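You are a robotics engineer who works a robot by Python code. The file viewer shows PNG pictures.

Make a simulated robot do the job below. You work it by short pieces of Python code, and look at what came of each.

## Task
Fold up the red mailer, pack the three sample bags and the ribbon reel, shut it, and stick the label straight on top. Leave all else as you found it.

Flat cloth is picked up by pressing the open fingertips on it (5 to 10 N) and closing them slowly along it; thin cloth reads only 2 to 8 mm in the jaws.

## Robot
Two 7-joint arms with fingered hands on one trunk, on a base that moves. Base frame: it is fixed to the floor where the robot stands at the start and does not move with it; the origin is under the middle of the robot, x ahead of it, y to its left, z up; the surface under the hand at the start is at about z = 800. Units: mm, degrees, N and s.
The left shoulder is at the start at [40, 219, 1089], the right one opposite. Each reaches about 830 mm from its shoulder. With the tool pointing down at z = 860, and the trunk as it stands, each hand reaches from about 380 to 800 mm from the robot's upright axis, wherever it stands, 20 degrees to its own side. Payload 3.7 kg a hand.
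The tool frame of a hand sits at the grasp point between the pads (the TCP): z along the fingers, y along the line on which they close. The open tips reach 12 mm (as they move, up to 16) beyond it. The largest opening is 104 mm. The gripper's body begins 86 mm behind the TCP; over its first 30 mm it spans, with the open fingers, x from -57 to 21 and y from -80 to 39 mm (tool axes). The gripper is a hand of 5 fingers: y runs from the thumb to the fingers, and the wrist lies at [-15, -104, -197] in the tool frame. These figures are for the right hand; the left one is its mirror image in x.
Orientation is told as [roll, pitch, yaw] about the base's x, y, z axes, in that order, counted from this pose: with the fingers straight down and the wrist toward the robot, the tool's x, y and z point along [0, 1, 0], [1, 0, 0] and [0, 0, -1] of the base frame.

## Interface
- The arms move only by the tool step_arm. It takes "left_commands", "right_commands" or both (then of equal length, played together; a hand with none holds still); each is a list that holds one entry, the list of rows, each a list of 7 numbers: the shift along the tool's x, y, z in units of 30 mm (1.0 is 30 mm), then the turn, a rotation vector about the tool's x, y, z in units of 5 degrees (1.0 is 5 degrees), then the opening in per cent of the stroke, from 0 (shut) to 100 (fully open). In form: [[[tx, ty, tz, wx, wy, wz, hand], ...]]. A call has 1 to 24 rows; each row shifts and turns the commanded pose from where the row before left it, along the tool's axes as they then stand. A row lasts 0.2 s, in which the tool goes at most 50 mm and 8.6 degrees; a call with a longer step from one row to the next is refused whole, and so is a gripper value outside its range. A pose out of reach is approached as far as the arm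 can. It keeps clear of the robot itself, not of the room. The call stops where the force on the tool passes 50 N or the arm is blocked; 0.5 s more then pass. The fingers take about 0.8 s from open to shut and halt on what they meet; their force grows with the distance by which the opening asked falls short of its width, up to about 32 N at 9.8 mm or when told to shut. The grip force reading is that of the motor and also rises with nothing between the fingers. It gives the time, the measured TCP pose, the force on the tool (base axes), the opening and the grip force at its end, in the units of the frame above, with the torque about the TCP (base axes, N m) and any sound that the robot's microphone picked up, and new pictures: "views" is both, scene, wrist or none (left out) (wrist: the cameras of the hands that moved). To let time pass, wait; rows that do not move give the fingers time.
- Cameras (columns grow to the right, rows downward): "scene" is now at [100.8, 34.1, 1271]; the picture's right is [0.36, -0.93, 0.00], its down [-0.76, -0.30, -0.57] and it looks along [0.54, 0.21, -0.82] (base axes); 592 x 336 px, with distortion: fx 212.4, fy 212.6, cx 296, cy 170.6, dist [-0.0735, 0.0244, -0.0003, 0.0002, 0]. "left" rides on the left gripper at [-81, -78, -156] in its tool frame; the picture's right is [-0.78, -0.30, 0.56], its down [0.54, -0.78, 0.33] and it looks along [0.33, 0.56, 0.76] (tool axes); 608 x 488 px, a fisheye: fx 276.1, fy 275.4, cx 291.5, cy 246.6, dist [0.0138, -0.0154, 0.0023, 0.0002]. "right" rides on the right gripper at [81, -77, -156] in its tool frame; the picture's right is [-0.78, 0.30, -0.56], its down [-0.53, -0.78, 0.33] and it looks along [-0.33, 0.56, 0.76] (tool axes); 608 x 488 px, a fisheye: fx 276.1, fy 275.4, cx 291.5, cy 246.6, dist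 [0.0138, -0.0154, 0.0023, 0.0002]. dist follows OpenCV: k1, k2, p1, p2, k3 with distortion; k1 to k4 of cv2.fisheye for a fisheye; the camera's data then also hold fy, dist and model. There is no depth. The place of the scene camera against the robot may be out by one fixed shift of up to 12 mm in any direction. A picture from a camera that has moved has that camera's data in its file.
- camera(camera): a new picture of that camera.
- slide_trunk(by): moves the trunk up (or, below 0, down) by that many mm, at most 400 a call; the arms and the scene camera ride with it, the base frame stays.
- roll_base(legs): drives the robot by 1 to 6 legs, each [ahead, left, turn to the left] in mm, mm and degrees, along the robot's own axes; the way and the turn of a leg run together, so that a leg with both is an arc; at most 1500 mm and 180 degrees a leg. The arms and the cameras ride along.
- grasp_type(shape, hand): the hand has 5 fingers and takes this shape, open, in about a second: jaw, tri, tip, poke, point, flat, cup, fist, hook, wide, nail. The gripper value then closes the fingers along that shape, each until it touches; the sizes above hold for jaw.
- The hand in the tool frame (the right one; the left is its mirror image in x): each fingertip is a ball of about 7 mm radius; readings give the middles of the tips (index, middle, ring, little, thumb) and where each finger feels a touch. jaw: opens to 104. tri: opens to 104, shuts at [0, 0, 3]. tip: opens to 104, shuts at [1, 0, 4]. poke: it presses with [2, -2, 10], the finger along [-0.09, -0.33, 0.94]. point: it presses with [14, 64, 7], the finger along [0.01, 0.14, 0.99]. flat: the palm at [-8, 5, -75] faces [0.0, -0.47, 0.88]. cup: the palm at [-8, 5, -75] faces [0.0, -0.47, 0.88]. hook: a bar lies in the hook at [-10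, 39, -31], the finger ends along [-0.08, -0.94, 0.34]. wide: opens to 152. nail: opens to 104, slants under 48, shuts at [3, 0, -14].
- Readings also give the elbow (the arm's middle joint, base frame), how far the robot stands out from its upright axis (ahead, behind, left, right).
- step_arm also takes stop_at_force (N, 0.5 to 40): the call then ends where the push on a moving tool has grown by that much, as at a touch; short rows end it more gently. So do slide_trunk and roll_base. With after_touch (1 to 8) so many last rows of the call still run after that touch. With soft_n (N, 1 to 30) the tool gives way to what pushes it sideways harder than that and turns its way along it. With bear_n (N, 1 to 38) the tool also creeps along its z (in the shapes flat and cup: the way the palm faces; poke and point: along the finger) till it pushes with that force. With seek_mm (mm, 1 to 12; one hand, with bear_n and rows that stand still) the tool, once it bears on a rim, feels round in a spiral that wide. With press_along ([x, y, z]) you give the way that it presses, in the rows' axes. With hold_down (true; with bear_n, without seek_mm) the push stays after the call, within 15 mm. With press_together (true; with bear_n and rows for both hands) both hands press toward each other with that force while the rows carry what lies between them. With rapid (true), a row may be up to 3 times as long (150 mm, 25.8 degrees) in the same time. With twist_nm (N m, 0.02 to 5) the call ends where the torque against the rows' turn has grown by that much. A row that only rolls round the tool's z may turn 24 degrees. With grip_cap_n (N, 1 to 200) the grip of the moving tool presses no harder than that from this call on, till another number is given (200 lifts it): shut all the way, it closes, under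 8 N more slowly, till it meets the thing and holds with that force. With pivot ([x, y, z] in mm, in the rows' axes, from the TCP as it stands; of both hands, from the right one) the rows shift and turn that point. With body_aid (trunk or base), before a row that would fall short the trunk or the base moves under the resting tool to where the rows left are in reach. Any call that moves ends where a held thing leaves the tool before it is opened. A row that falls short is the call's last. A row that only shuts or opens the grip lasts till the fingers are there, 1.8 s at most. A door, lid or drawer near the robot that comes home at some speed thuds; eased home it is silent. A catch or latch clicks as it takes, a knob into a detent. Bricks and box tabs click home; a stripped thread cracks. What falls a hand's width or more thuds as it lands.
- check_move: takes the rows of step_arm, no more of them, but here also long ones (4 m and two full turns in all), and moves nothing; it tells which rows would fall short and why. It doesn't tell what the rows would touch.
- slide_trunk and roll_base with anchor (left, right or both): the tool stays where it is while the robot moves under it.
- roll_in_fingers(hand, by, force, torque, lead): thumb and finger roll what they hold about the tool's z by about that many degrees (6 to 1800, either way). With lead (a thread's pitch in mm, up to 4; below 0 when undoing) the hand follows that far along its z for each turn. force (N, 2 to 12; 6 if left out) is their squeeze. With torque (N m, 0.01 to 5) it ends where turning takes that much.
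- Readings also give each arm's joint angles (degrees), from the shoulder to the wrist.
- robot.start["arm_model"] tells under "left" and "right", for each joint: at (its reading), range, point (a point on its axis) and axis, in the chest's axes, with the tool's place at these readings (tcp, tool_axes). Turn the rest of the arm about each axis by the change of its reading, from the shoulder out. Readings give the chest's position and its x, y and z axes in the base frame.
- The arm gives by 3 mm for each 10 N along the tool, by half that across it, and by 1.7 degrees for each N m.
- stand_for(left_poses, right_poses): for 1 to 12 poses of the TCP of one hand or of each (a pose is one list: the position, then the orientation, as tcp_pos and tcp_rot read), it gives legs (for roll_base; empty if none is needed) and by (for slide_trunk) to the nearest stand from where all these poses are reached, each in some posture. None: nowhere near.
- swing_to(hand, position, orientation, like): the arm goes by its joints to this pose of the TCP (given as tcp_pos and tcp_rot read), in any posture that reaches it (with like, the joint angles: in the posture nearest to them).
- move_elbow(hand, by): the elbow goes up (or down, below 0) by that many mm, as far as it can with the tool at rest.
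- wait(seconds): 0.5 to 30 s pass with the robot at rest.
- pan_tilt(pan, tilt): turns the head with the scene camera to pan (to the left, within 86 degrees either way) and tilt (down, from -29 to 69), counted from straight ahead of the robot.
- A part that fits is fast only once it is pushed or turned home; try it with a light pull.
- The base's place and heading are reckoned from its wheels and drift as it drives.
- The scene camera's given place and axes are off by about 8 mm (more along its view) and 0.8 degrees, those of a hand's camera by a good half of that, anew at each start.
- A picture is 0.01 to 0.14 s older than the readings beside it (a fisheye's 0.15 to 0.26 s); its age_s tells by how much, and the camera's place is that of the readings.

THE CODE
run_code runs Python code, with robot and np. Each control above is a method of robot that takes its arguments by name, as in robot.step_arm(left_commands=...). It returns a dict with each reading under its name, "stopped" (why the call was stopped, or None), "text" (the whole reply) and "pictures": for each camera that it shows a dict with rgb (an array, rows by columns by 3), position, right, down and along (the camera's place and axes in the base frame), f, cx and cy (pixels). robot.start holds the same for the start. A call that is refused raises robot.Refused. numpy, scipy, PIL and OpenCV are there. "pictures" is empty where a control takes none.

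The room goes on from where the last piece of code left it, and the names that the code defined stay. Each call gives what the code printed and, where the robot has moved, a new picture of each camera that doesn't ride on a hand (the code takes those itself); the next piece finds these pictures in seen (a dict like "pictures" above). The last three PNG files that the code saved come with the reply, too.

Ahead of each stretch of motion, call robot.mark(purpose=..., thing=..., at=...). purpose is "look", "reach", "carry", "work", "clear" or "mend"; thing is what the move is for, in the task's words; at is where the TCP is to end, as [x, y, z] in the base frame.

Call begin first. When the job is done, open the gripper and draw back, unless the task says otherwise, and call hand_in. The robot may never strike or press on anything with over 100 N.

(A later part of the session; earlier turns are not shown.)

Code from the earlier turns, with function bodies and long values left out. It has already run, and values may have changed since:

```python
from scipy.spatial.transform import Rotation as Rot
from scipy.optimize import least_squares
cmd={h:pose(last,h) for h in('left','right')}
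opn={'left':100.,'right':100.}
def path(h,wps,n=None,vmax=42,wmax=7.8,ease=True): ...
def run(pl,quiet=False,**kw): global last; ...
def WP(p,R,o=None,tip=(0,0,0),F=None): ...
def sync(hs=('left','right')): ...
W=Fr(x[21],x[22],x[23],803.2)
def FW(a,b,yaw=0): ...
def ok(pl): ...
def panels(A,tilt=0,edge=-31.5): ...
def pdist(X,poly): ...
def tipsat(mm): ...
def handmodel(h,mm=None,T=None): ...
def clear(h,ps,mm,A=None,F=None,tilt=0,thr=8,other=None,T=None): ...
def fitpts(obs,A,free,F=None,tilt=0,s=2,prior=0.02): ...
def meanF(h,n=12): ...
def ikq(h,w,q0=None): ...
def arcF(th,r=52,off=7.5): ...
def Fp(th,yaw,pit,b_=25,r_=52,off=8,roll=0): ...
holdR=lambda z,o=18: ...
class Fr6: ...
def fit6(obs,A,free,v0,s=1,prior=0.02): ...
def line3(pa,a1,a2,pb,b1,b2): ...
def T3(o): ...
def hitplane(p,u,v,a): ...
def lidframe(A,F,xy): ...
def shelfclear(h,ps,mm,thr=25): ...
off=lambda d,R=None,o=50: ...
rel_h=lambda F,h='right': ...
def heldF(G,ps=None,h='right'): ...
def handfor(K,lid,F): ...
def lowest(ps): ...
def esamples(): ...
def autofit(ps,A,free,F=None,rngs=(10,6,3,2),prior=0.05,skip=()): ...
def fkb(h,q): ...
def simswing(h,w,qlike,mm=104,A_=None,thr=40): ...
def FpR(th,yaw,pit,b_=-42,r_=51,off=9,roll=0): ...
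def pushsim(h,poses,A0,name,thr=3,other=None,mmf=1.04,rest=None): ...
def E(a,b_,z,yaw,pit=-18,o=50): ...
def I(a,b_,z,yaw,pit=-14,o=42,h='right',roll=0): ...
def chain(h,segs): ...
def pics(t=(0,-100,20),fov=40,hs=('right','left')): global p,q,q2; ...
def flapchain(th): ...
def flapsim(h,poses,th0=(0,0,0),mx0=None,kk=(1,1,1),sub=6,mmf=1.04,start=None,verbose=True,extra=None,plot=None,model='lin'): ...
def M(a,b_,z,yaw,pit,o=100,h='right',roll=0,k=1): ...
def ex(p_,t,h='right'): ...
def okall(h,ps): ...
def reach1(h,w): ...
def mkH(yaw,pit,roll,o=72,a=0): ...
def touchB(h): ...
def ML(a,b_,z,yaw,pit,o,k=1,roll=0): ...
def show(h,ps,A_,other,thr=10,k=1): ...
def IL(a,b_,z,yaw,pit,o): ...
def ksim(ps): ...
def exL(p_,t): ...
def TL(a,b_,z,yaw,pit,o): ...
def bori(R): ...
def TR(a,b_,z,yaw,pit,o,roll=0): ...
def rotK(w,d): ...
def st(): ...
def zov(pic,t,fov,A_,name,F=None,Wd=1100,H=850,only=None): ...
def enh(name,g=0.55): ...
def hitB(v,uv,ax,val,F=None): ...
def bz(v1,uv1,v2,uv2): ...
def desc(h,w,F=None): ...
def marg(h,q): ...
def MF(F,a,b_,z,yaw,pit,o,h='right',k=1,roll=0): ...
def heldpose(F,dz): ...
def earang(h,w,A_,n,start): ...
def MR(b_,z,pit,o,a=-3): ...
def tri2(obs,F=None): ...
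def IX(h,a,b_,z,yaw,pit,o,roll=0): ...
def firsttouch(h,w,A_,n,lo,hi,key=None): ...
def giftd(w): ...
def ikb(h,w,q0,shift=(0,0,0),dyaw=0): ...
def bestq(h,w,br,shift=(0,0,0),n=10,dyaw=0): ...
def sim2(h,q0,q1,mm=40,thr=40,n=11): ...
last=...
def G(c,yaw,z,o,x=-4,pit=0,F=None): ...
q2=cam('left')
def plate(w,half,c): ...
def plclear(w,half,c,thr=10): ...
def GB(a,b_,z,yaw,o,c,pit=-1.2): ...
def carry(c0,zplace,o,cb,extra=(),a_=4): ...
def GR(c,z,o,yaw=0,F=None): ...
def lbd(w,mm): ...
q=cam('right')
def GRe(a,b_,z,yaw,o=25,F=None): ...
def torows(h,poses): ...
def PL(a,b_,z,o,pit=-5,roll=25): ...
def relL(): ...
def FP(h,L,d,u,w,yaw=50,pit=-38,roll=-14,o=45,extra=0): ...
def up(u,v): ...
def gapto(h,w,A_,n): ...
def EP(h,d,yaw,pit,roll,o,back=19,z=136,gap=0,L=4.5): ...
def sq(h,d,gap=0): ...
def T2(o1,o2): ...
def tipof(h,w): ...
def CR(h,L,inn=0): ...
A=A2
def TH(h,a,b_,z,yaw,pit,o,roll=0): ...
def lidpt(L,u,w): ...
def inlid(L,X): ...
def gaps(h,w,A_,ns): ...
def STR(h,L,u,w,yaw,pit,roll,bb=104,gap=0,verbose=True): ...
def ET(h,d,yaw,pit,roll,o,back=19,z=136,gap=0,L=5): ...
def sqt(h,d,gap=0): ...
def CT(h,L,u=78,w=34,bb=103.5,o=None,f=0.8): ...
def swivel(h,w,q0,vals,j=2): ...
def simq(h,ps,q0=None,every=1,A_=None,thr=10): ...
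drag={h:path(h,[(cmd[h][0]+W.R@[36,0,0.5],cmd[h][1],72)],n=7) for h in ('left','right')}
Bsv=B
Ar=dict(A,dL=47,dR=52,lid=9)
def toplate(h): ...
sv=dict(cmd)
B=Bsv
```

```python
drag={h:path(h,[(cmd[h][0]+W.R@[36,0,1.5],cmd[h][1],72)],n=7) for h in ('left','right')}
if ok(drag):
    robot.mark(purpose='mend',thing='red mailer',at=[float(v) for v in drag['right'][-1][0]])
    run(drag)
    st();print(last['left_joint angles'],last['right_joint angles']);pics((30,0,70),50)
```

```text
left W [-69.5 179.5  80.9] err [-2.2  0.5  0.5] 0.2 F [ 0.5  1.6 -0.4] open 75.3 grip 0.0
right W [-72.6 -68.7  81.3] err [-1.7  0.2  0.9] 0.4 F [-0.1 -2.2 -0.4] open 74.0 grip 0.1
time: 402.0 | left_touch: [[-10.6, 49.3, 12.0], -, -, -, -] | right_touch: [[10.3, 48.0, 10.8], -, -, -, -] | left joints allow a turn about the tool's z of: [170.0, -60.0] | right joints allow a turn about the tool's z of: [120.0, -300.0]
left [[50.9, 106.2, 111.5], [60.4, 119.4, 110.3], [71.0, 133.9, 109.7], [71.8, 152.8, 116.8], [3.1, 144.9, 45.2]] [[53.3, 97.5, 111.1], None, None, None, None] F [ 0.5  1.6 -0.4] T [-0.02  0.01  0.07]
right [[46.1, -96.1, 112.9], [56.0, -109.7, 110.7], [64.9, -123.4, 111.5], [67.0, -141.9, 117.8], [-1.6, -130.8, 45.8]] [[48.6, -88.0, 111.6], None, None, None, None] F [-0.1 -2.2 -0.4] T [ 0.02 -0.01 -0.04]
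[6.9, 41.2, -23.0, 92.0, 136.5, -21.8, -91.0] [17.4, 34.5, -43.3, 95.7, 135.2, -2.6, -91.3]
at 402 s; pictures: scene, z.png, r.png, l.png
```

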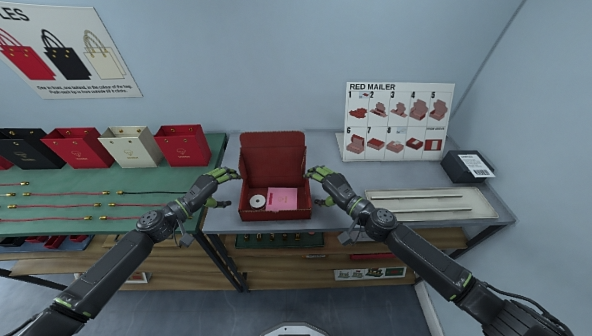

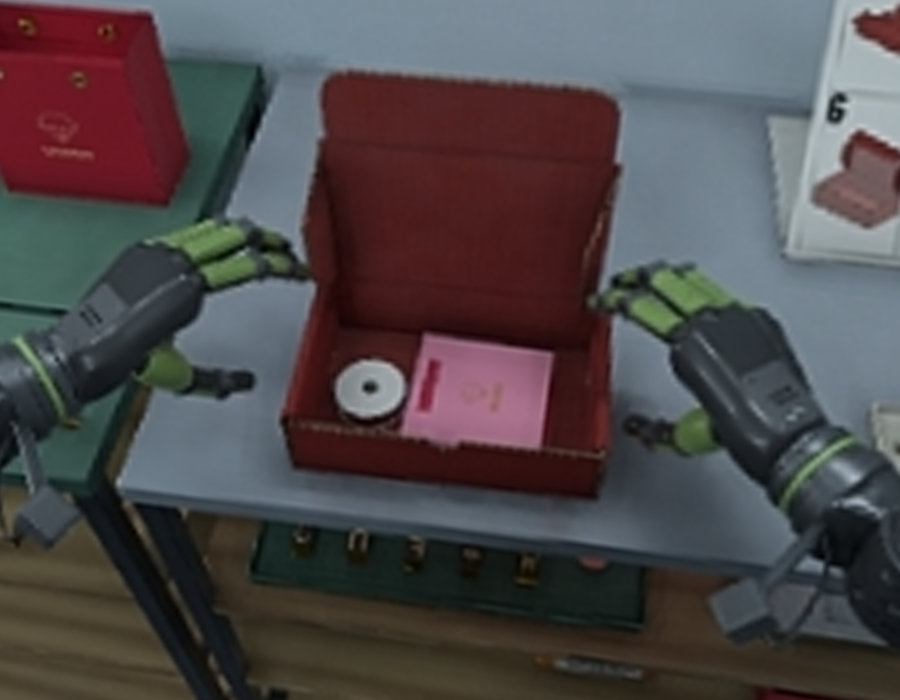

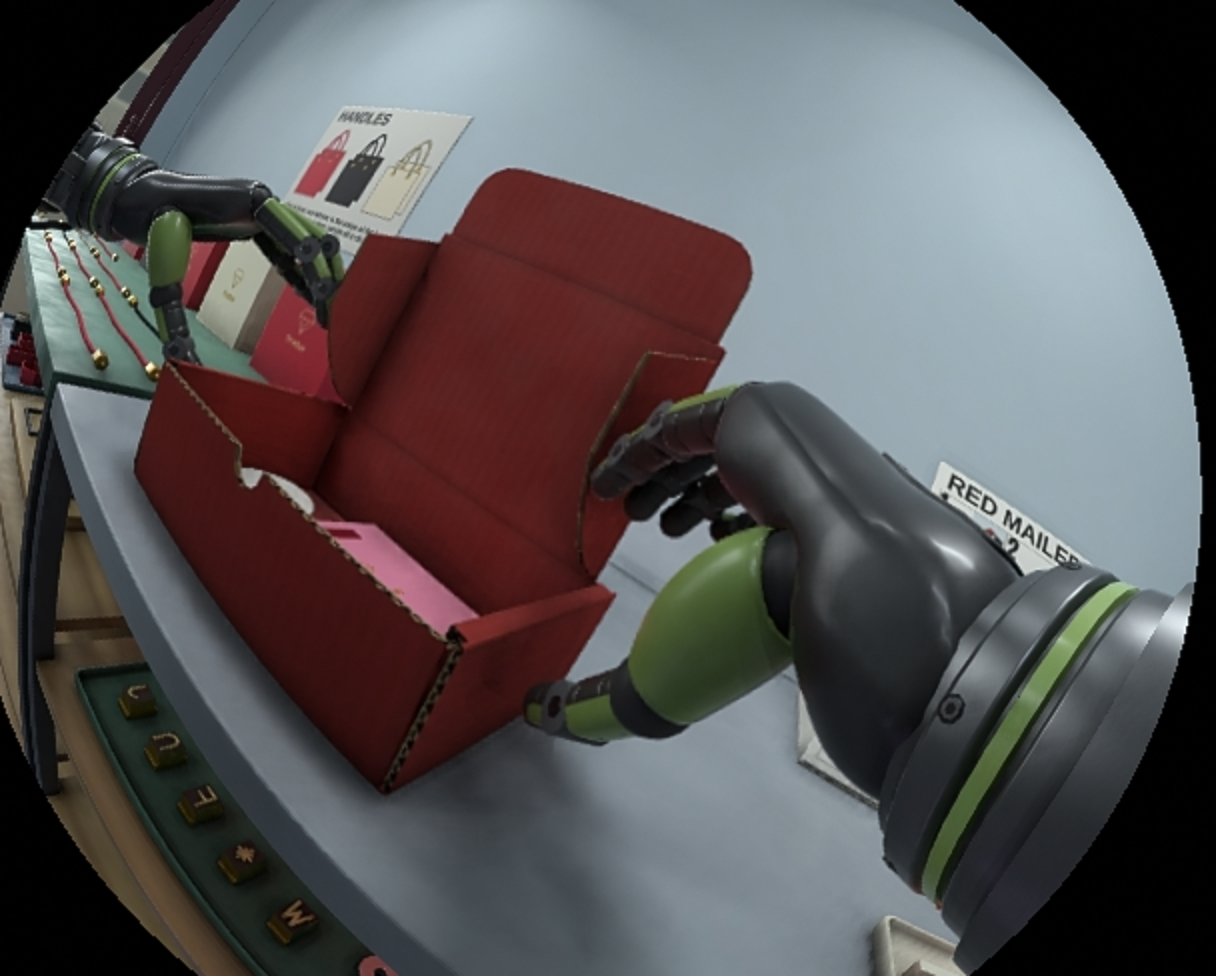

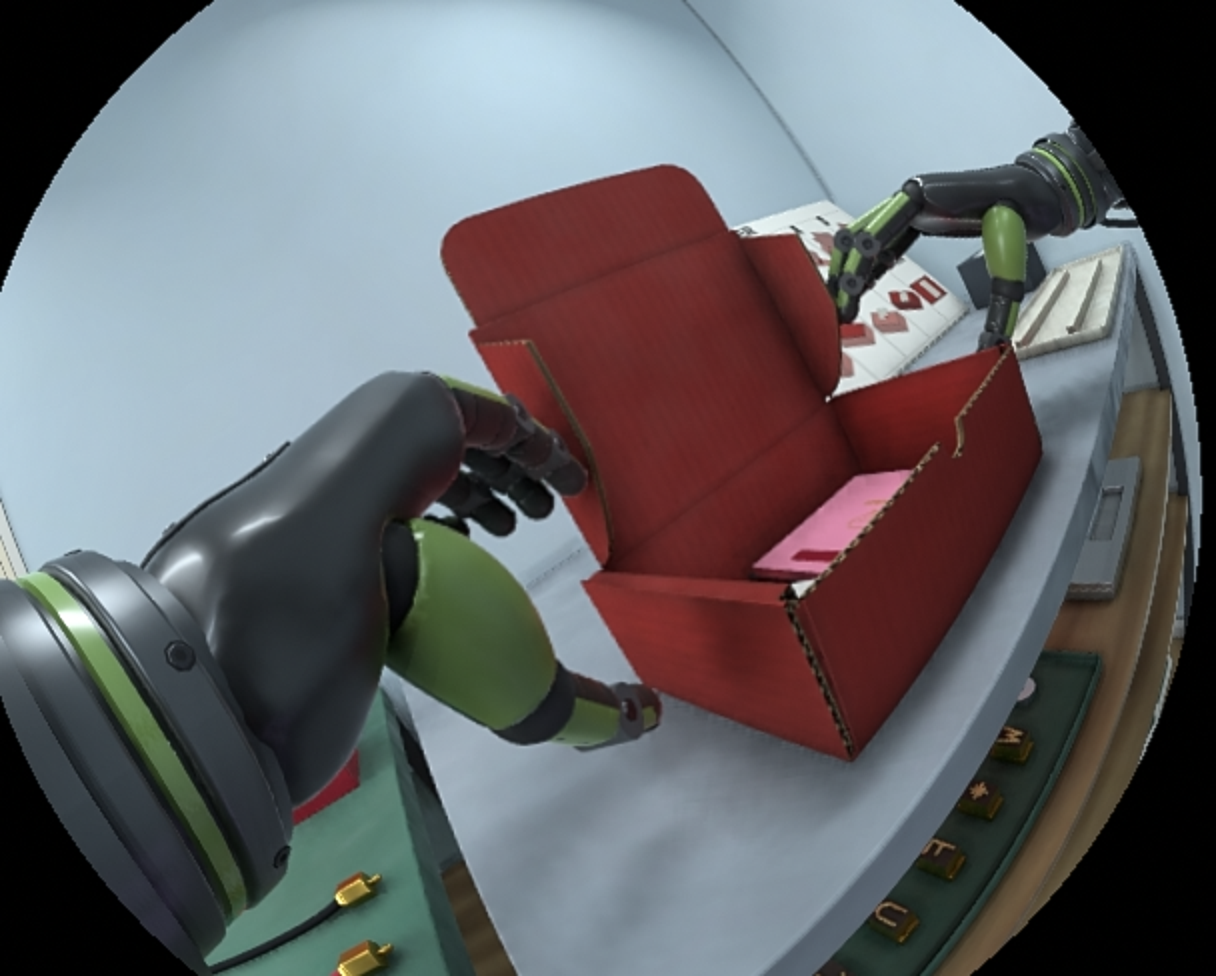

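```python
obs=[(q,'dR',(233,-152),649,353),(q,'lid',(259,-97.5),726,349),(q,'lid',(259,97.5),448,234),(q,'dL',(233,152),370,235),(q,'oR',(67.5,-171.5),617,595),(q,'oR',(-67.5,-171.5),466,643),(q,'oR',(-67.5,-108.5),386,794),(q,'oL',(-67.5,171.5),165,360),(q,'oL',(-67.5,108.5),134,468),
(q2,'dL',(233,152),530,343),(q2,'lid',(259,97.5),469,334),(q2,'lid',(259,-97.5),733,229),(q2,'dR',(233,-152),798,236),(q2,'oL',(67.5,171.5),582,581),(q2,'oL',(-67.5,171.5),780,604),(q2,'oL',(-67.5,108.5),851,761),(q2,'oR',(-67.5,-171.5),1011,343),(q2,'oR',(-67.5,-108.5),1043,451)]
A2,B2,_=fitpts(obs,A,['a','b','yaw','lid','dL','dR'],s=2,prior=0.002)
B=B2;A=A2;st()
Ar=dict(A,dL=47,dR=54)
def toplate(h):
    if h=='left': return [IX(h,18,126,112,38,-45,70,-12),IX(h,27,152,118,42,-39,66,-14),TH(h,16,192,100,36,-29,60,-13),TH(h,36,168,130,24,-32,56,-7),sqt(h,47,6)[0]]
    return [IX(h,14,118,113,40,-45,70,-13),IX(h,24,148,118,52,-36,66,-17),TH(h,18,194,108,48,-20,60,-17),TH(h,34,166,132,28,-22,56,-8),sqt(h,54,6)[0]]
h='right';ps=path(h,toplate(h),n=18,vmax=25);qq=simq(h,ps,A_=Ar)
qq=simq(h,[sqt(h,d)[0] for d in (56,60,64,68,72,76,80,84,88,92)]+[CT(h,L) for L in (5,12,20,28,35,42,48,56)],qq,every=3)
```

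```text
{'a': -64.5, 'b': 46.0, 'yaw': 0.8, 'lid': 6.3, 'dL': 87.8, 'dR': 104.7} res [3.5 2.4 0.8 1.7 0.9 2.7 0.  2.4 1.6 5.4 2.1 2.5 2.8 2.7 4.7 1.7 3.2 2.1]
left [[20.9, 109.4, 111.5], [30.5, 122.5, 110.3], [41.2, 136.9, 109.7], [42.1, 155.9, 116.8], [-26.7, 148.4, 45.2]] [[23.2, 100.6, 111.1], None, None, None, None] F [ 0.5  1.6 -0.4] T [-0.02  0.01  0.07]
right [[14.6, -92.9, 112.9], [24.5, -106.6, 110.7], [33.2, -120.4, 111.5], [35.2, -138.8, 117.8], [-33.2, -127.2, 45.8]] [[17.3, -84.8, 111.6], None, None, None, None] F [-0.2 -2.2 -0.4] T [ 0.02 -0.01 -0.04]
  idx [ 15. -99. 112.] mid [  26. -111.  109.] thb [ -32. -136.   46.] ori [ 11. -48.  33.] o 72 | [ 20.  37. -45.  95. 136.  -5. -90.] | dR:ring -5
  idx [  14. -111.  112.] mid [  27. -122.  109.] thb [ -31. -153.   49.] ori [ 12. -46.  37.] o 71 | [ 24.  40. -47.  91. 138. -14. -87.] | dR:mid -8
  idx [  15. -123.  113.] mid [  28. -133.  110.] thb [ -28. -169.   53.] ori [ 13. -44.  42.] o 69 | [ 28.  42. -49.  87. 139. -22. -84.] | dR:mid -3
  idx [  17. -136.  114.] mid [  31. -145.  110.] thb [ -24. -186.   58.] ori [ 15. -41.  46.] o 68 | [ 34.  43. -52.  83. 139. -30. -80.] | dR:idx 3
  idx [  21. -146.  116.] mid [  35. -154.  112.] thb [ -17. -200.   65.] ori [ 16. -38.  50.] o 67 | [ 40.  43. -55.  77. 138. -38. -76.] | dR:idx 10
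  idx [  29. -148.  119.] mid [  43. -155.  115.] thb [  -9. -204.   73.] ori [ 17. -34.  51.] o 65 | [ 46.  43. -59.  74. 135. -42. -70.] | 
  idx [  44. -144.  126.] mid [  57. -152.  121.] thb [   3. -201.   88.] ori [ 17. -28.  50.] o 63 | [ 53.  42. -65.  74. 129. -40. -59.] | 
  idx [  58. -139.  133.] mid [  71. -147.  128.] thb [  15. -196.  103.] ori [ 17. -22.  49.] o 61 | [ 60.  41. -71.  73. 123. -40. -48.] | 
  idx [  67. -136.  139.] mid [  80. -145.  134.] thb [  21. -190.  112.] ori [ 16. -20.  45.] o 59 | [ 64.  42. -76.  76. 117. -35. -38.] | 
  idx [  76. -133.  146.] mid [  88. -145.  141.] thb [  26. -183.  119.] ori [ 14. -20.  41.] o 59 | [ 68.  43. -82.  81. 108. -26. -24.] | 
  idx [  83. -132.  152.] mid [  94. -144.  148.] thb [  31. -177.  125.] ori [ 11. -21.  36.] o 58 | [ 71.  44. -86.  86.  89. -21.  -2.] | 
  idx [  89. -130.  157.] mid [  98. -143.  153.] thb [  34. -170.  129.] ori [  9. -21.  31.] o 57 | [ 66.  43. -79.  90.  63. -26.  21.] | 
  idx [  91. -129.  161.] mid [  99. -143.  158.] thb [  34. -164.  133.] ori [  7. -23.  27.] o 56 | [ 60.  42. -71.  95.  45. -31.  35.] | 
  idx [  92. -128.  167.] mid [ 100. -143.  164.] thb [  35. -158.  134.] ori [  6. -27.  23.] o 56 | [ 53.  40. -65.  98.  30. -35.  44.] | 
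  idx [  93. -127.  172.] mid [  99. -143.  170.] thb [  36. -153.  135.] ori [  5. -30.  19.] o 56 | [ 47.  38. -60. 101.  17. -39.  50.] | 
  idx [  93. -127.  176.] mid [  98. -143.  174.] thb [  37. -148.  136.] ori [  4. -34.  15.] o 55 | [ 42.  35. -56. 103.   5. -43.  55.] | 
  idx [  93. -127.  180.] mid [  97. -143.  178.] thb [  38. -144.  136.] ori [  3. -38.  11.] o 55 | [ 38.  32. -53. 104.  -6. -46.  60.] | dR:thb 8
  idx [  92. -127.  181.] mid [  96. -144.  180.] thb [  39. -142.  136.] ori [  3. -39.   9.] o 55 | [ 36.  31. -52. 104. -11. -47.  61.] | dR:thb 6
  idx [  91. -119.  181.] mid [  95. -136.  179.] thb [  37. -134.  136.] ori [  3. -39.   9.] o 55 | [ 36.  30. -53. 104. -11. -48.  61.] | 
  idx [  87. -103.  178.] mid [  92. -118.  175.] thb [  32. -120.  136.] ori [  9. -36.  12.] o 54 | [ 39.  32. -55. 103.   0. -42.  60.] | 
  idx [ 82. -88. 172.] mid [  90. -102.  166.] thb [  30. -111.  137.] ori [ 22. -30.  18.] o 50 | [ 52.  39. -67.  96.  30. -24.  52.] | 
  idx [ 76. -77. 166.] mid [ 85. -87. 157.] thb [  29. -104.  138.] ori [ 32. -25.  25.] o 44 | [  86.   36. -116.   84.   54.    9.   65.] | 
  idx [ 45. -80. 156.] mid [ 56. -91. 149.] thb [  12. -103.  125.] ori [ 26. -36.  28.] o 34 | [ 61.  43. -86.  91.  43.   1.  46.] | 
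  idx [ 14. -81. 137.] mid [ 27. -91. 134.] thb [  -6. -103.   98.] ori [ 13. -51.  37.] o 33 | [ 37.  41. -64.  93.  31.   9.  28.] | 
  idx [ -0. -81. 120.] mid [ 13. -92. 119.] thb [ -13. -104.   78.] ori [ -0. -59.  48.] o 32 | [ 29.  38. -59.  89.  26.  20.  18.] |
at 402 s; pictures: none, as the robot has not moved
```

```python
h='right'
rel={'left':path('left',[IX('left',20,128,112,38,-45,70,-12),IX('left',27,152,118,42,-39,66,-14)],n=6),
     'right':path('right',[IX('right',14,116,113,36,-45,70,-12),IX('right',22,146,118,42,-39,66,-14)],n=6)}
qq=simq(h,rel[h],every=6);print(W.inv(fkb(h,qq)[1][3]))
sols=swivel(h,rel[h][-1],qq,[-45,-30,-20,-10])
sv=(cmd[h],opn[h]);cmd[h]=rel[h][-1][:2];opn[h]=66
ps=path(h,[TH(h,16,188,100,36,-29,60,-13),TH(h,34,164,130,24,-32,56,-7),sqt(h,54,6)[0]],n=12,vmax=25)
cmd[h],opn[h]=sv
qq=simq(h,ps,sols[2],A_=Ar)
qq=simq(h,[sqt(h,d)[0] for d in (56,60,64,68,72,76,80,84,88,92)]+[CT(h,L) for L in (5,12,20,28,35,42,48,56)],qq,every=3)
```

```text
idx [ 15. -98. 112.] mid [  26. -111.  109.] thb [ -33. -135.   46.] ori [ 11. -48.  32.] o 72 | [ 20.  36. -45.  95. 136.  -3. -90.] | 
  idx [  22. -146.  118.] mid [  35. -156.  114.] thb [ -22. -193.   65.] ori [ 14. -39.  42.] o 66 | [ 36.  47. -57.  87. 139. -22. -76.] | 
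[-415.88022246 -443.57807646  240.73954736]
    [ 30.  43. -45.  87. 123. -27. -66.] elbow [-428. -429.  216.]
    [ 23.  36. -30.  87. 107. -36. -58.] elbow [-443. -400.  182.]
    [ 19.  29. -20.  87.  97. -44. -55.] elbow [-450. -372.  160.]
    [ 17.  22. -10.  87.  88. -52. -55.] elbow [-455. -336.  141.]
  idx [  30. -146.  121.] mid [  42. -156.  117.] thb [ -15. -193.   70.] ori [ 14. -38.  41.] o 65 | [ 21.  30. -21.  87.  95. -43. -52.] | 
  idx [  45. -146.  126.] mid [  57. -157.  122.] thb [  -2. -192.   80.] ori [ 14. -35.  39.] o 63 | [ 24.  30. -24.  87.  88. -42. -43.] | 
  idx [  58. -146.  132.] mid [  70. -157.  128.] thb [   9. -191.   91.] ori [ 13. -32.  38.] o 62 | [ 28.  30. -26.  87.  81. -43. -34.] | 
  idx [  68. -144.  139.] mid [  79. -156.  135.] thb [  17. -187.  101.] ori [ 13. -29.  36.] o 60 | [ 30.  30. -27.  88.  74. -44. -25.] | 
  idx [  76. -142.  149.] mid [  86. -154.  145.] thb [  24. -181.  111.] ori [ 11. -30.  32.] o 59 | [ 29.  28. -26.  92.  64. -43. -17.] | 
  idx [  82. -138.  159.] mid [  92. -152.  156.] thb [  29. -174.  121.] ori [  9. -31.  29.] o 58 | [ 28.  26. -25.  95.  52. -43.  -9.] | 
  idx [  87. -135.  167.] mid [  95. -149.  164.] thb [  33. -166.  128.] ori [  8. -32.  25.] o 56 | [ 27.  22. -23.  98.  41. -45.  -3.] | 
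  idx [  89. -132.  171.] mid [  96. -147.  169.] thb [  35. -160.  132.] ori [  6. -33.  22.] o 56 | [ 24.  18. -21. 100.  31. -45.   2.] | 
  idx [  90. -130.  175.] mid [  97. -146.  173.] thb [  36. -154.  134.] ori [  5. -35.  18.] o 56 | [ 22.  14. -20. 102.  22. -45.   5.] | 
  idx [  91. -129.  178.] mid [  97. -144.  177.] thb [  37. -149.  136.] ori [  4. -37.  15.] o 55 | [ 20.  10. -18. 104.  13. -45.   7.] | 
  idx [  92. -128.  181.] mid [  96. -144.  179.] thb [  38. -144.  136.] ori [  3. -39.  11.] o 55 | [ 18.   5. -17. 104.   4. -44.   9.] | dR:thb 8
  idx [  92. -127.  181.] mid [  96. -144.  180.] thb [  39. -142.  136.] ori [  3. -39.   9.] o 55 | [ 16.   3. -17. 104.  -0. -43.  10.] | dR:thb 6
  idx [  91. -119.  181.] mid [  95. -136.  179.] thb [  37. -134.  136.] ori [  3. -39.   9.] o 55 | [ 17.   2. -17. 104.  -1. -44.  10.] | 
  idx [  87. -103.  178.] mid [  92. -118.  175.] thb [  32. -120.  136.] ori [  9. -36.  12.] o 54 | [ 19.   6. -19. 103.  12. -46.   9.] | 
  idx [ 82. -88. 172.] mid [  90. -102.  166.] thb [  30. -111.  137.] ori [ 22. -30.  18.] o 50 | [ 26.  13. -20.  96.  42. -48.   1.] | 
  idx [ 76. -77. 166.] mid [ 85. -87. 157.] thb [  29. -104.  138.] ori [ 32. -25.  25.] o 44 | [ 33.  14. -19.  84.  66. -55. -12.] | 
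  idx [ 45. -80. 156.] mid [ 56. -91. 149.] thb [  12. -103.  125.] ori [ 26. -36.  28.] o 34 | [ 23.  15. -17.  91.  69. -46. -25.] | 
  idx [ 14. -81. 137.] mid [ 27. -91. 134.] thb [  -6. -103.   98.] ori [ 13. -51.  37.] o 33 | [ 12.  12. -13.  93.  86. -38. -60.] | 
  idx [ -0. -81. 120.] mid [ 13. -92. 119.] thb [ -13. -104.   78.] ori [ -0. -59.  48.] o 32 | [  7.   6.  -6.  89. 100. -43. -89.] |
at 402 s; pictures: none, as the robot has not moved
```

```python
if ok(rel):
    robot.mark(purpose='mend',thing='dust flaps of the mailer',at=[float(v) for v in rel['right'][-1][0]])
    run(rel)
    last=robot.move_elbow(hand='right',by=-75);print(last['text'][:200])
    st();print(last['left_joint angles'],last['right_joint angles']);pics((0,0,70),50)
```

```text
left W [-61.2 225.9  94.1] err [-1.1  1.   0.3] 0.4 F [ 0.6 -0.8  0.5] open 67.5 grip 0.0
right W [ -62.1 -124.6   93.6] err [-1.8  2.2 -0.2] 0.3 F [0.2 0.2 0.6] open 69.2 grip 0.0
time: 403.7 | left joints allow a turn about the tool's z of: [130.0, -30.0] | right joints allow a turn about the tool's z of: [50.0, -140.0]
time: 404.9
left_tcp_pos: [351.4, 714.4, 897.4]
left_tcp_rot: [-14.0, -39.0, -34.9]
left_ft_force: [0.4, -0.2, 0.3]
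left_ft_torque: [-0.02, -0.01, -0.02]
left_opening: 67.5
left_grip_force: 0.1
left_s
left [[25.5, 152.5, 117.9], [39.6, 163.1, 116.2], [51.9, 175.4, 115.7], [57.1, 192.9, 119.9], [-18.2, 200.7, 64.7]] [] F [ 0.4 -0.2  0.3] T [-0.02 -0.01 -0.02]
right [[22.4, -142.4, 118.9], [34.7, -152.0, 115.2], [45.5, -165.5, 115.6], [52.7, -182.5, 119.7], [-23.6, -191.1, 64.4]] [] F [-0.2  0.  -0.9] T [ 0.04 -0.01 -0.02]
[21.3, 52.0, -33.3, 82.6, 137.5, -36.8, -78.6] [20.0, 32.2, -24.0, 87.0, 101.7, -40.3, -56.6]
at 405 s; pictures: scene, z.png, r.png, l.png
```

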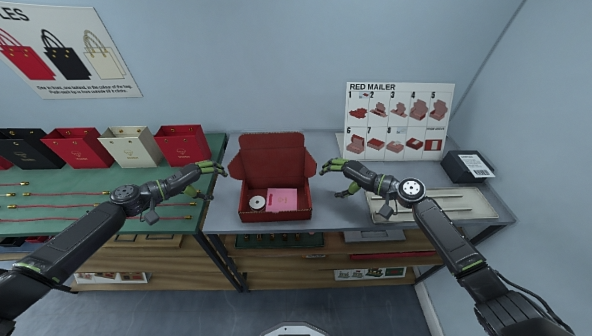

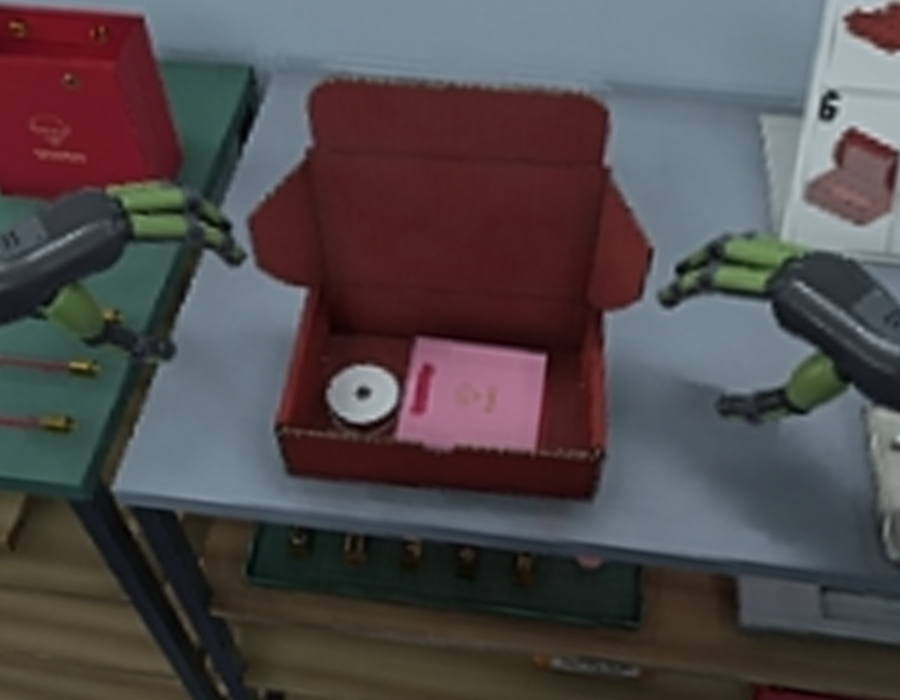

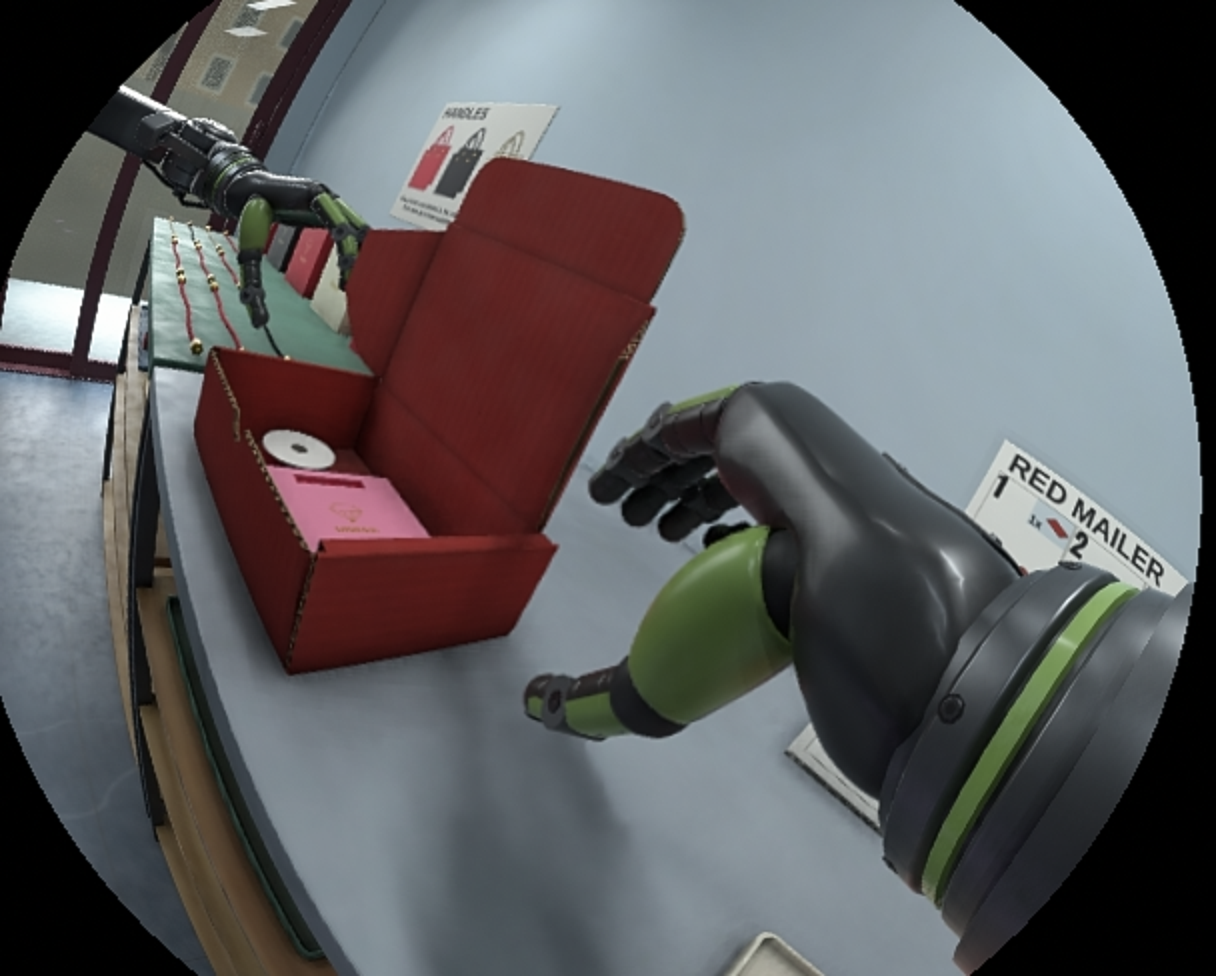

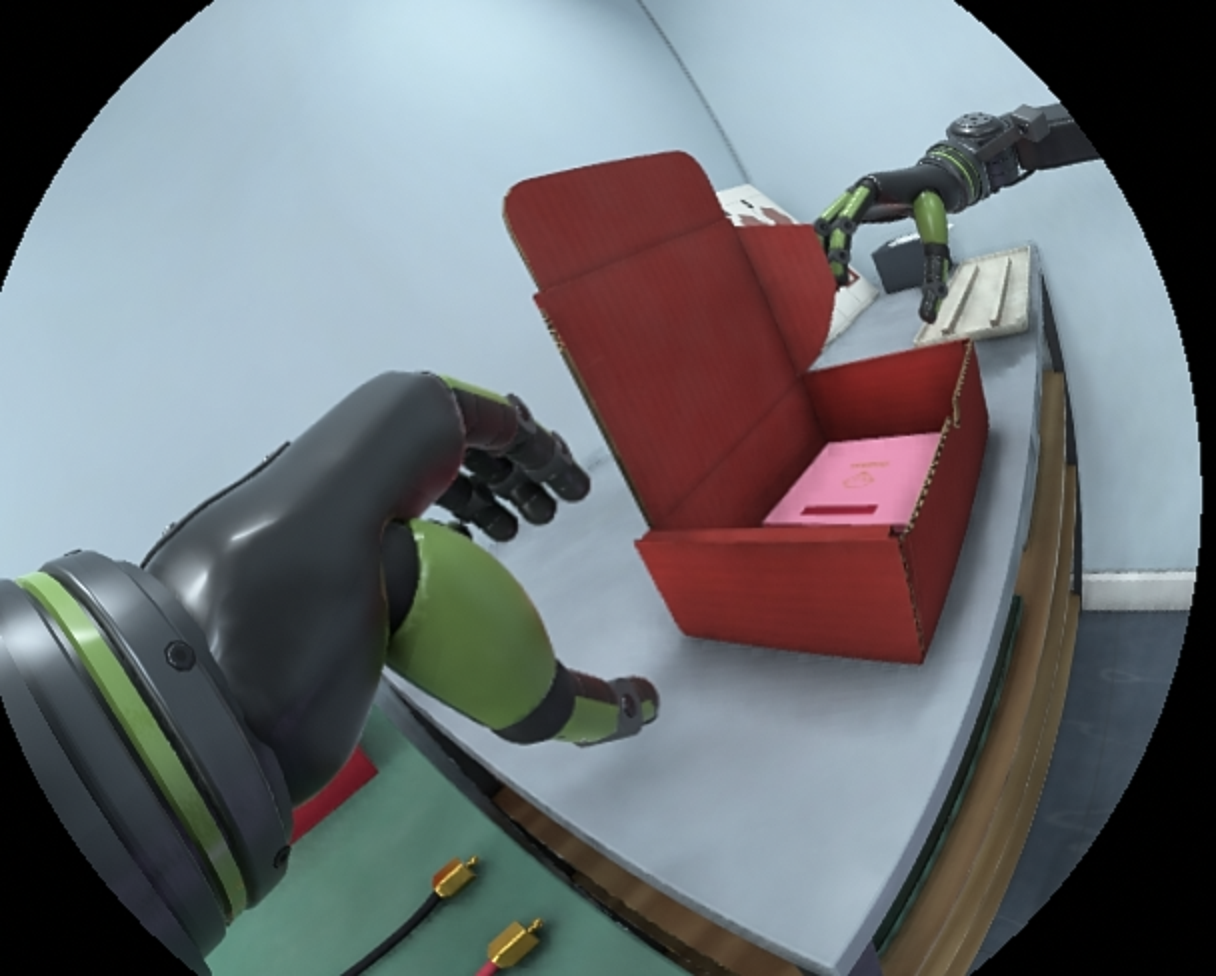

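```python
obs=[(q,'dR',(233,-152),625,360),(q,'lid',(259,-97.5),656,310),(q,'lid',(259,97.5),450,222),(q,'dL',(233,152),371,229),(q,'oR',(67.5,-171.5),558,545),(q,'oR',(-67.5,-171.5),320,553),(q,'oR',(-67.5,-108.5),289,674),(q,'oR',(67.5,-108.5),508,634),(q,'oL',(-67.5,171.5),211,348),(q,'oL',(-67.5,108.5),194,434),
(q2,'dL',(233,152),561,347),(q2,'lid',(259,97.5),533,297),(q2,'lid',(259,-97.5),729,217),(q2,'dR',(233,-152),812,224),(q2,'oL',(67.5,171.5),635,542),(q2,'oL',(-67.5,171.5),901,542),(q2,'oL',(-67.5,108.5),922,663),(q2,'oL',(67.5,108.5),686,635),(q2,'oR',(-67.5,-171.5),972,339),(q2,'oR',(-67.5,-108.5),989,425)]
A2,B2,_=fitpts(obs,dict(A,dL=48,dR=54),['a','b','yaw','lid','dL','dR'],s=2,prior=0.002)
B=B2;A=A2
for nm,o1,o2 in (('dR top',(625,360),(812,224)),('dL top',(371,229),(561,347)),('lid R',(656,310),(729,217)),('lid L',(450,222),(533,297))):
    print(nm,T2(o1,o2))
sync();D0={'left':A['dL'],'right':A['dR']}
pl={h:path(h,[TH(h,16,190,100,36,-29,60,-13),TH(h,35,166,130,24,-32,56,-7),sqt(h,D0[h],7)[0]],n=12,vmax=25) for h in ('left','right')}
for h in pl: simq(h,pl[h],A_=A,every=2)
print(ok(pl))
```

```text
{'a': -68.0, 'b': 45.8, 'yaw': 2.0, 'lid': 6.3, 'dL': 49.5, 'dR': 57.3} res [2.7 0.8 0.8 1.1 1.2 2.7 1.6 0.4 0.6 1.6 7.  2.8 3.1 3.3 1.9 1.9 0.6 0.5
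 2.7 1.1]
dR top (array([  17.8, -128.3,  166.6]), array([0.7, 0.7]))
dL top (array([ 24.5, 130.4, 167.1]), array([1.6, 1.6]))
lid R (array([ 62.9, -98.3, 193.3]), array([1.8, 1.8]))
lid L (array([ 64.4,  97.9, 193. ]), array([1., 1.]))
  idx [ 39. 152. 122.] mid [ 52. 162. 118.] thb [ -5. 199.  71.] ori [-14. -37. -42.] o 65 | [ 24.  53. -36.  83. 136. -35. -75.] | 
  idx [ 63. 147. 135.] mid [ 75. 158. 131.] thb [ 13. 192.  96.] ori [-13. -30. -37.] o 61 | [ 37.  58. -51.  88. 122. -25. -51.] | 
  idx [ 79. 142. 154.] mid [ 89. 155. 150.] thb [ 27. 179. 116.] ori [-10. -30. -31.] o 58 | [ 46.  60. -63.  95.  91. -13. -14.] | 
  idx [ 89. 136. 169.] mid [ 97. 150. 166.] thb [ 35. 166. 130.] ori [ -7. -32. -24.] o 56 | [ 30.  52. -38. 102.  45. -25.  20.] | 
  idx [ 93. 133. 176.] mid [ 99. 149. 174.] thb [ 39. 156. 135.] ori [ -4. -35. -17.] o 56 | [ 21.  42. -27. 107.  23. -34.  29.] | 
  idx [ 95. 133. 181.] mid [ 99. 149. 180.] thb [ 41. 148. 136.] ori [ -2. -39. -11.] o 55 | [ 16.  32. -21. 110.   5. -39.  33.] | dL:thb 9
  idx [ 95. 133. 182.] mid [ 98. 149. 180.] thb [ 41. 147. 136.] ori [ -2. -40.  -9.] o 55 | [ 15.  30. -20. 110.   1. -40.  34.] | dL:thb 7
  idx [  29. -145.  121.] mid [  41. -155.  117.] thb [ -17. -191.   70.] ori [ 14. -38.  40.] o 65 | [ 22.  32. -26.  87.  99. -40. -53.] | 
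  idx [  57. -146.  132.] mid [  69. -158.  128.] thb [   8. -191.   90.] ori [ 14. -32.  37.] o 62 | [ 30.  33. -31.  86.  87. -39. -36.] | 
  idx [  75. -145.  147.] mid [  86. -157.  144.] thb [  23. -185.  110.] ori [ 11. -30.  33.] o 59 | [ 32.  33. -32.  90.  70. -39. -19.] | 
  idx [  88. -137.  166.] mid [  96. -152.  163.] thb [  34. -170.  128.] ori [  8. -32.  26.] o 57 | [ 29.  27. -28.  96.  46. -41.  -2.] | 
  idx [  91. -131.  175.] mid [  97. -147.  173.] thb [  36. -156.  134.] ori [  5. -35.  19.] o 56 | [ 24.  19. -23. 101.  25. -43.   7.] | 
  idx [  91. -126.  180.] mid [  96. -142.  179.] thb [  37. -143.  136.] ori [  4. -38.  11.] o 55 | [ 19.   9. -20. 104.   6. -43.  12.] | dR:thb 10
  idx [  91. -125.  181.] mid [  95. -141.  179.] thb [  37. -140.  136.] ori [  4. -39.  10.] o 55 | [ 18.   7. -20. 104.   2. -43.  13.] | dR:thb 7
True
at 405 s; pictures: scene
```

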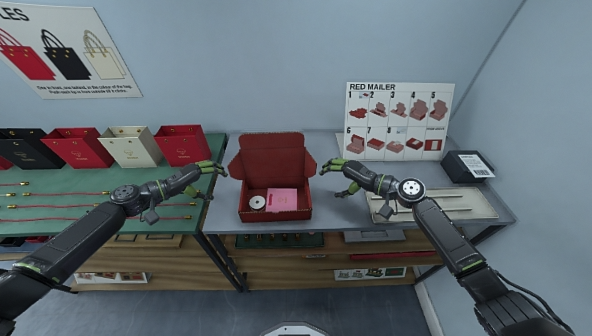

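```python
robot.mark(purpose='reach',thing='dust flaps and lid of the mailer',at=[float(v) for v in pl['right'][-1][0]])
last=robot.move_elbow(hand='left',by=-65);sync()
pl={h:path(h,[TH(h,16,190,100,36,-29,60,-13),TH(h,35,166,130,24,-32,56,-7),sqt(h,D0[h],7)[0]],n=12,vmax=25) for h in ('left','right')}
if ok(pl):
    run(pl)
    st();print(last['left_joint angles'],last['right_joint angles']);pics((0,0,100),50)
```

```text
left W [ -7.2 189.1 161. ] err [-0.9 -1.9 -0.5] 0.4 F [-0.6  0.7 -0.3] open 57.8 grip 0.0
right W [  0.7 -87.8 160.8] err [ 1.2 -0.1 -0.2] 0.3 F [ 0.7  0.5 -0.3] open 58.2 grip 0.2
time: 409.1 | left joints allow a turn about the tool's z of: [290.0, -30.0] | right joints allow a turn about the tool's z of: [20.0, -280.0]
left [[94.0, 130.0, 181.1], [97.9, 146.7, 180.5], [99.1, 163.8, 183.4], [91.9, 178.5, 190.5], [39.8, 145.3, 135.2]] [] F [-0.6  0.7 -0.3] T [ 0.03  0.02 -0.01]
right [[92.8, -124.4, 180.9], [96.1, -141.6, 179.9], [96.3, -158.1, 182.8], [93.1, -174.6, 189.2], [36.9, -140.6, 135.6]] [] F [ 0.7  0.5 -0.3] T [-0.01 -0.04  0.01]
[11.2, 17.1, -8.8, 110.7, 9.0, -42.0, 12.2] [19.6, 11.7, -24.3, 104.8, -0.2, -43.2, 21.5]
at 409 s; pictures: scene, z.png, r.png, l.png
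```

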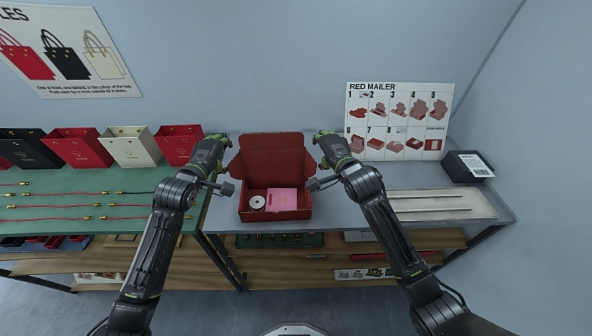

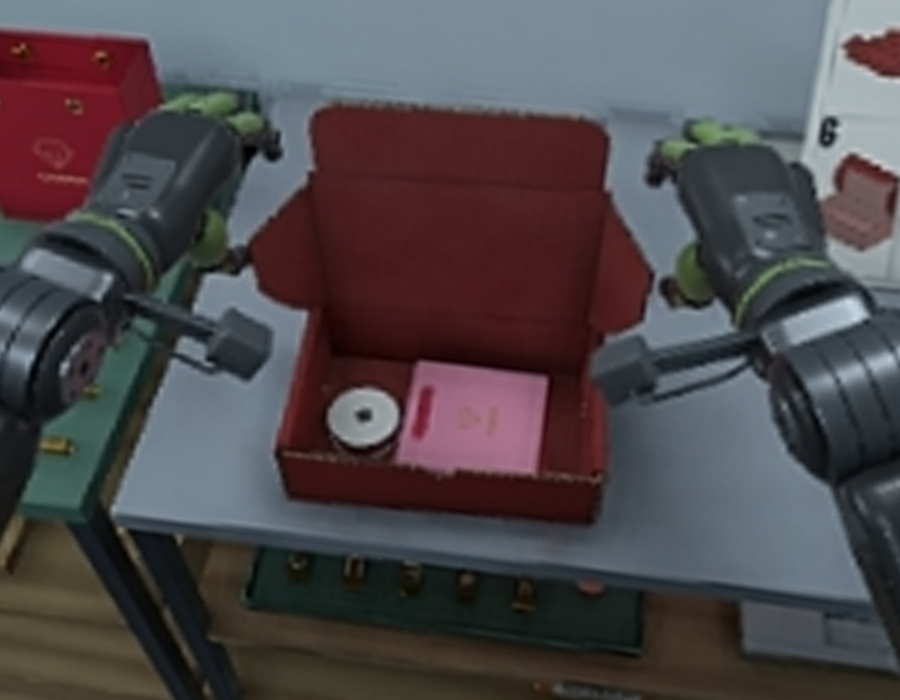

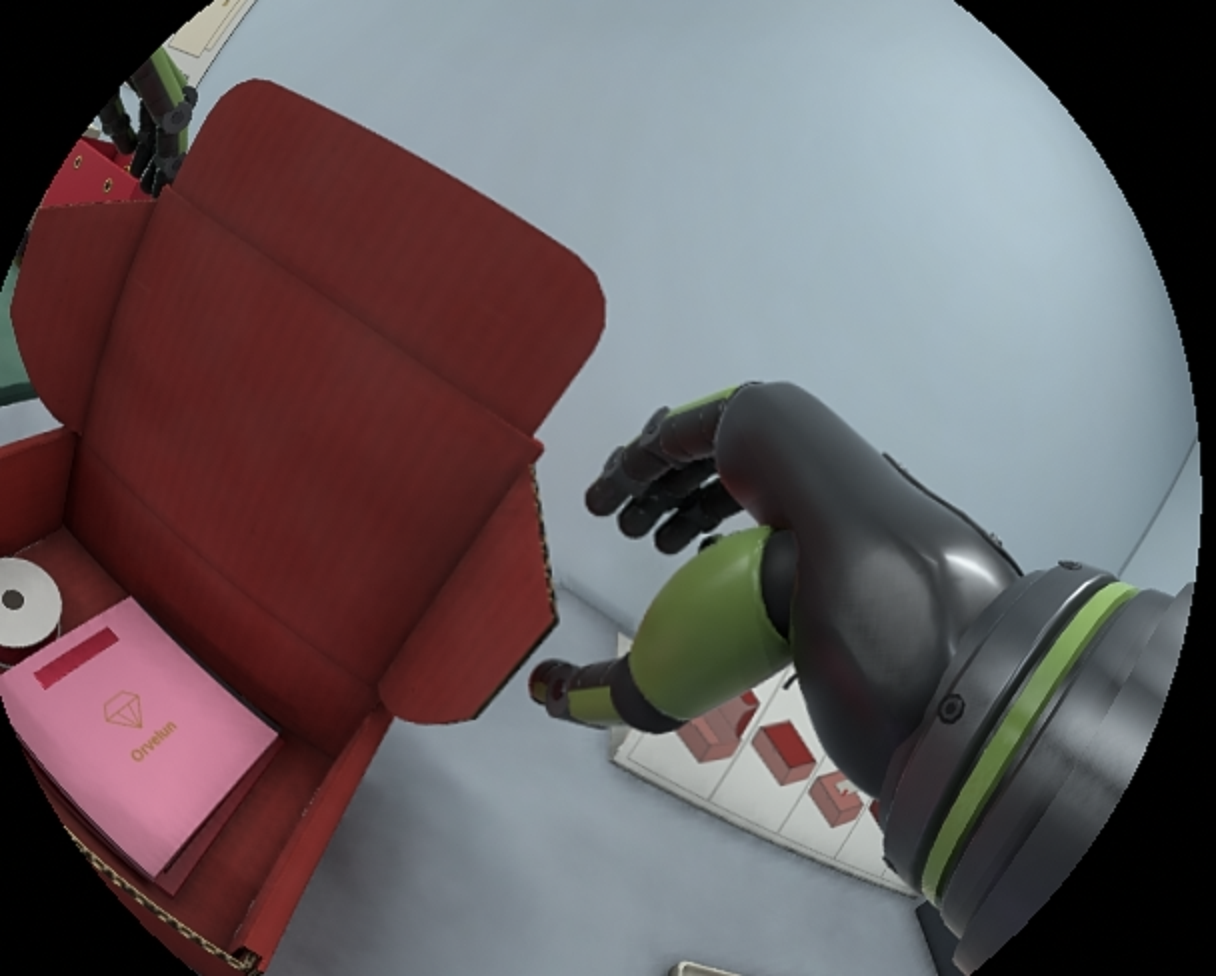

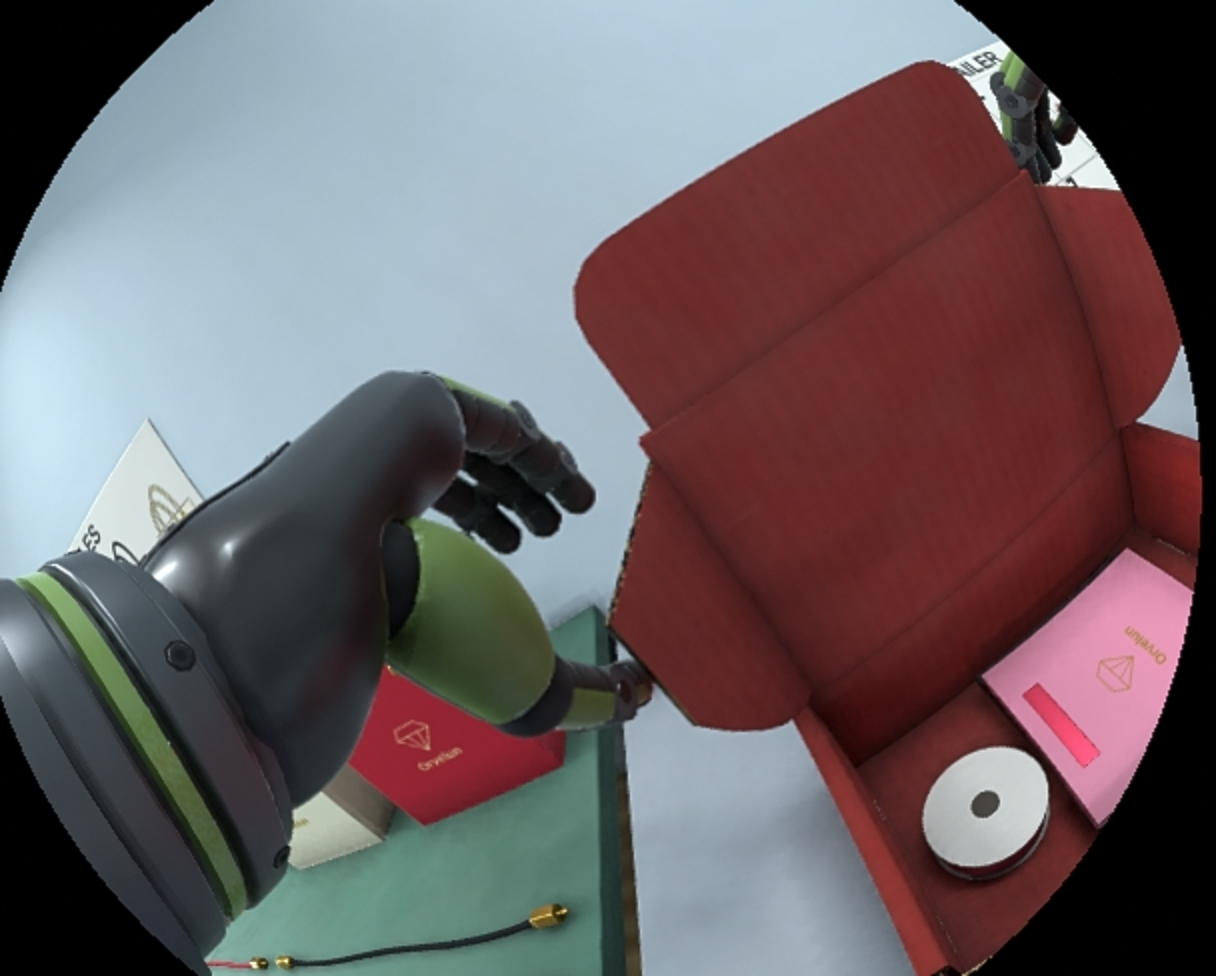

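```python
sync()
pl={}
for h in ('left','right'):
    off=0 if h=='left' else 6
    wps=[sqt(h,50+off)[0],sqt(h,58+off*0.8,-0.4)[0],sqt(h,66+off*0.6,-0.7)[0],sqt(h,74+off*0.5,-1)[0]]
    pl[h]=path(h,wps,n=8)
if ok(pl):
    robot.mark(purpose='work',thing='dust flaps of the mailer',at=[float(v) for v in pl['right'][-1][0]])
    run(pl)
    st();print(last['left_joint angles'],last['right_joint angles']);pics((0,0,100),50)
```

```text
left W [-14.7 156.2 158.1] err [-0.6  0.9 -0.1] 0.5 F [-0.7  0.3 -0.9] open 55.0 grip 0.0
right W [ -7.9 -59.3 158.6] err [-0.6 -2.   1.1] 0.3 F [ 0.8 -0.4  1.1] open 53.2 grip 0.0
time: 411.1 | left_touch: [-, -, -, -, [-7.3, -35.9, 4.9]] | right_touch: [-, -, -, -, [6.6, -35.0, 4.9]] | left joints allow a turn about the tool's z of: [190.0, -60.0] | right joints allow a turn about the tool's z of: [60.0, -20.0]
left [[83.7, 94.3, 175.2], [91.4, 109.6, 171.8], [97.3, 126.0, 170.3], [98.1, 142.6, 178.2], [29.3, 115.4, 136.2]] [None, None, None, None, [27.5, 107.9, 136.1]] F [-0.7  0.3 -0.9] T [ 0.    0.03 -0.05]
right [[82.5, -92.2, 174.8], [91.0, -106.8, 171.0], [97.0, -121.9, 169.3], [97.1, -138.4, 172.5], [28.9, -115.2, 137.1]] [None, None, None, None, [26.8, -107.8, 138.2]] F [ 0.8 -0.4  1.1] T [-0.01 -0.05  0.03]
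[16.9, 27.1, -13.9, 105.9, 37.8, -42.1, 8.3] [29.9, 23.7, -32.2, 98.1, 37.6, -39.3, 16.1]
at 411 s; pictures: scene, z.png, r.png, l.png
```

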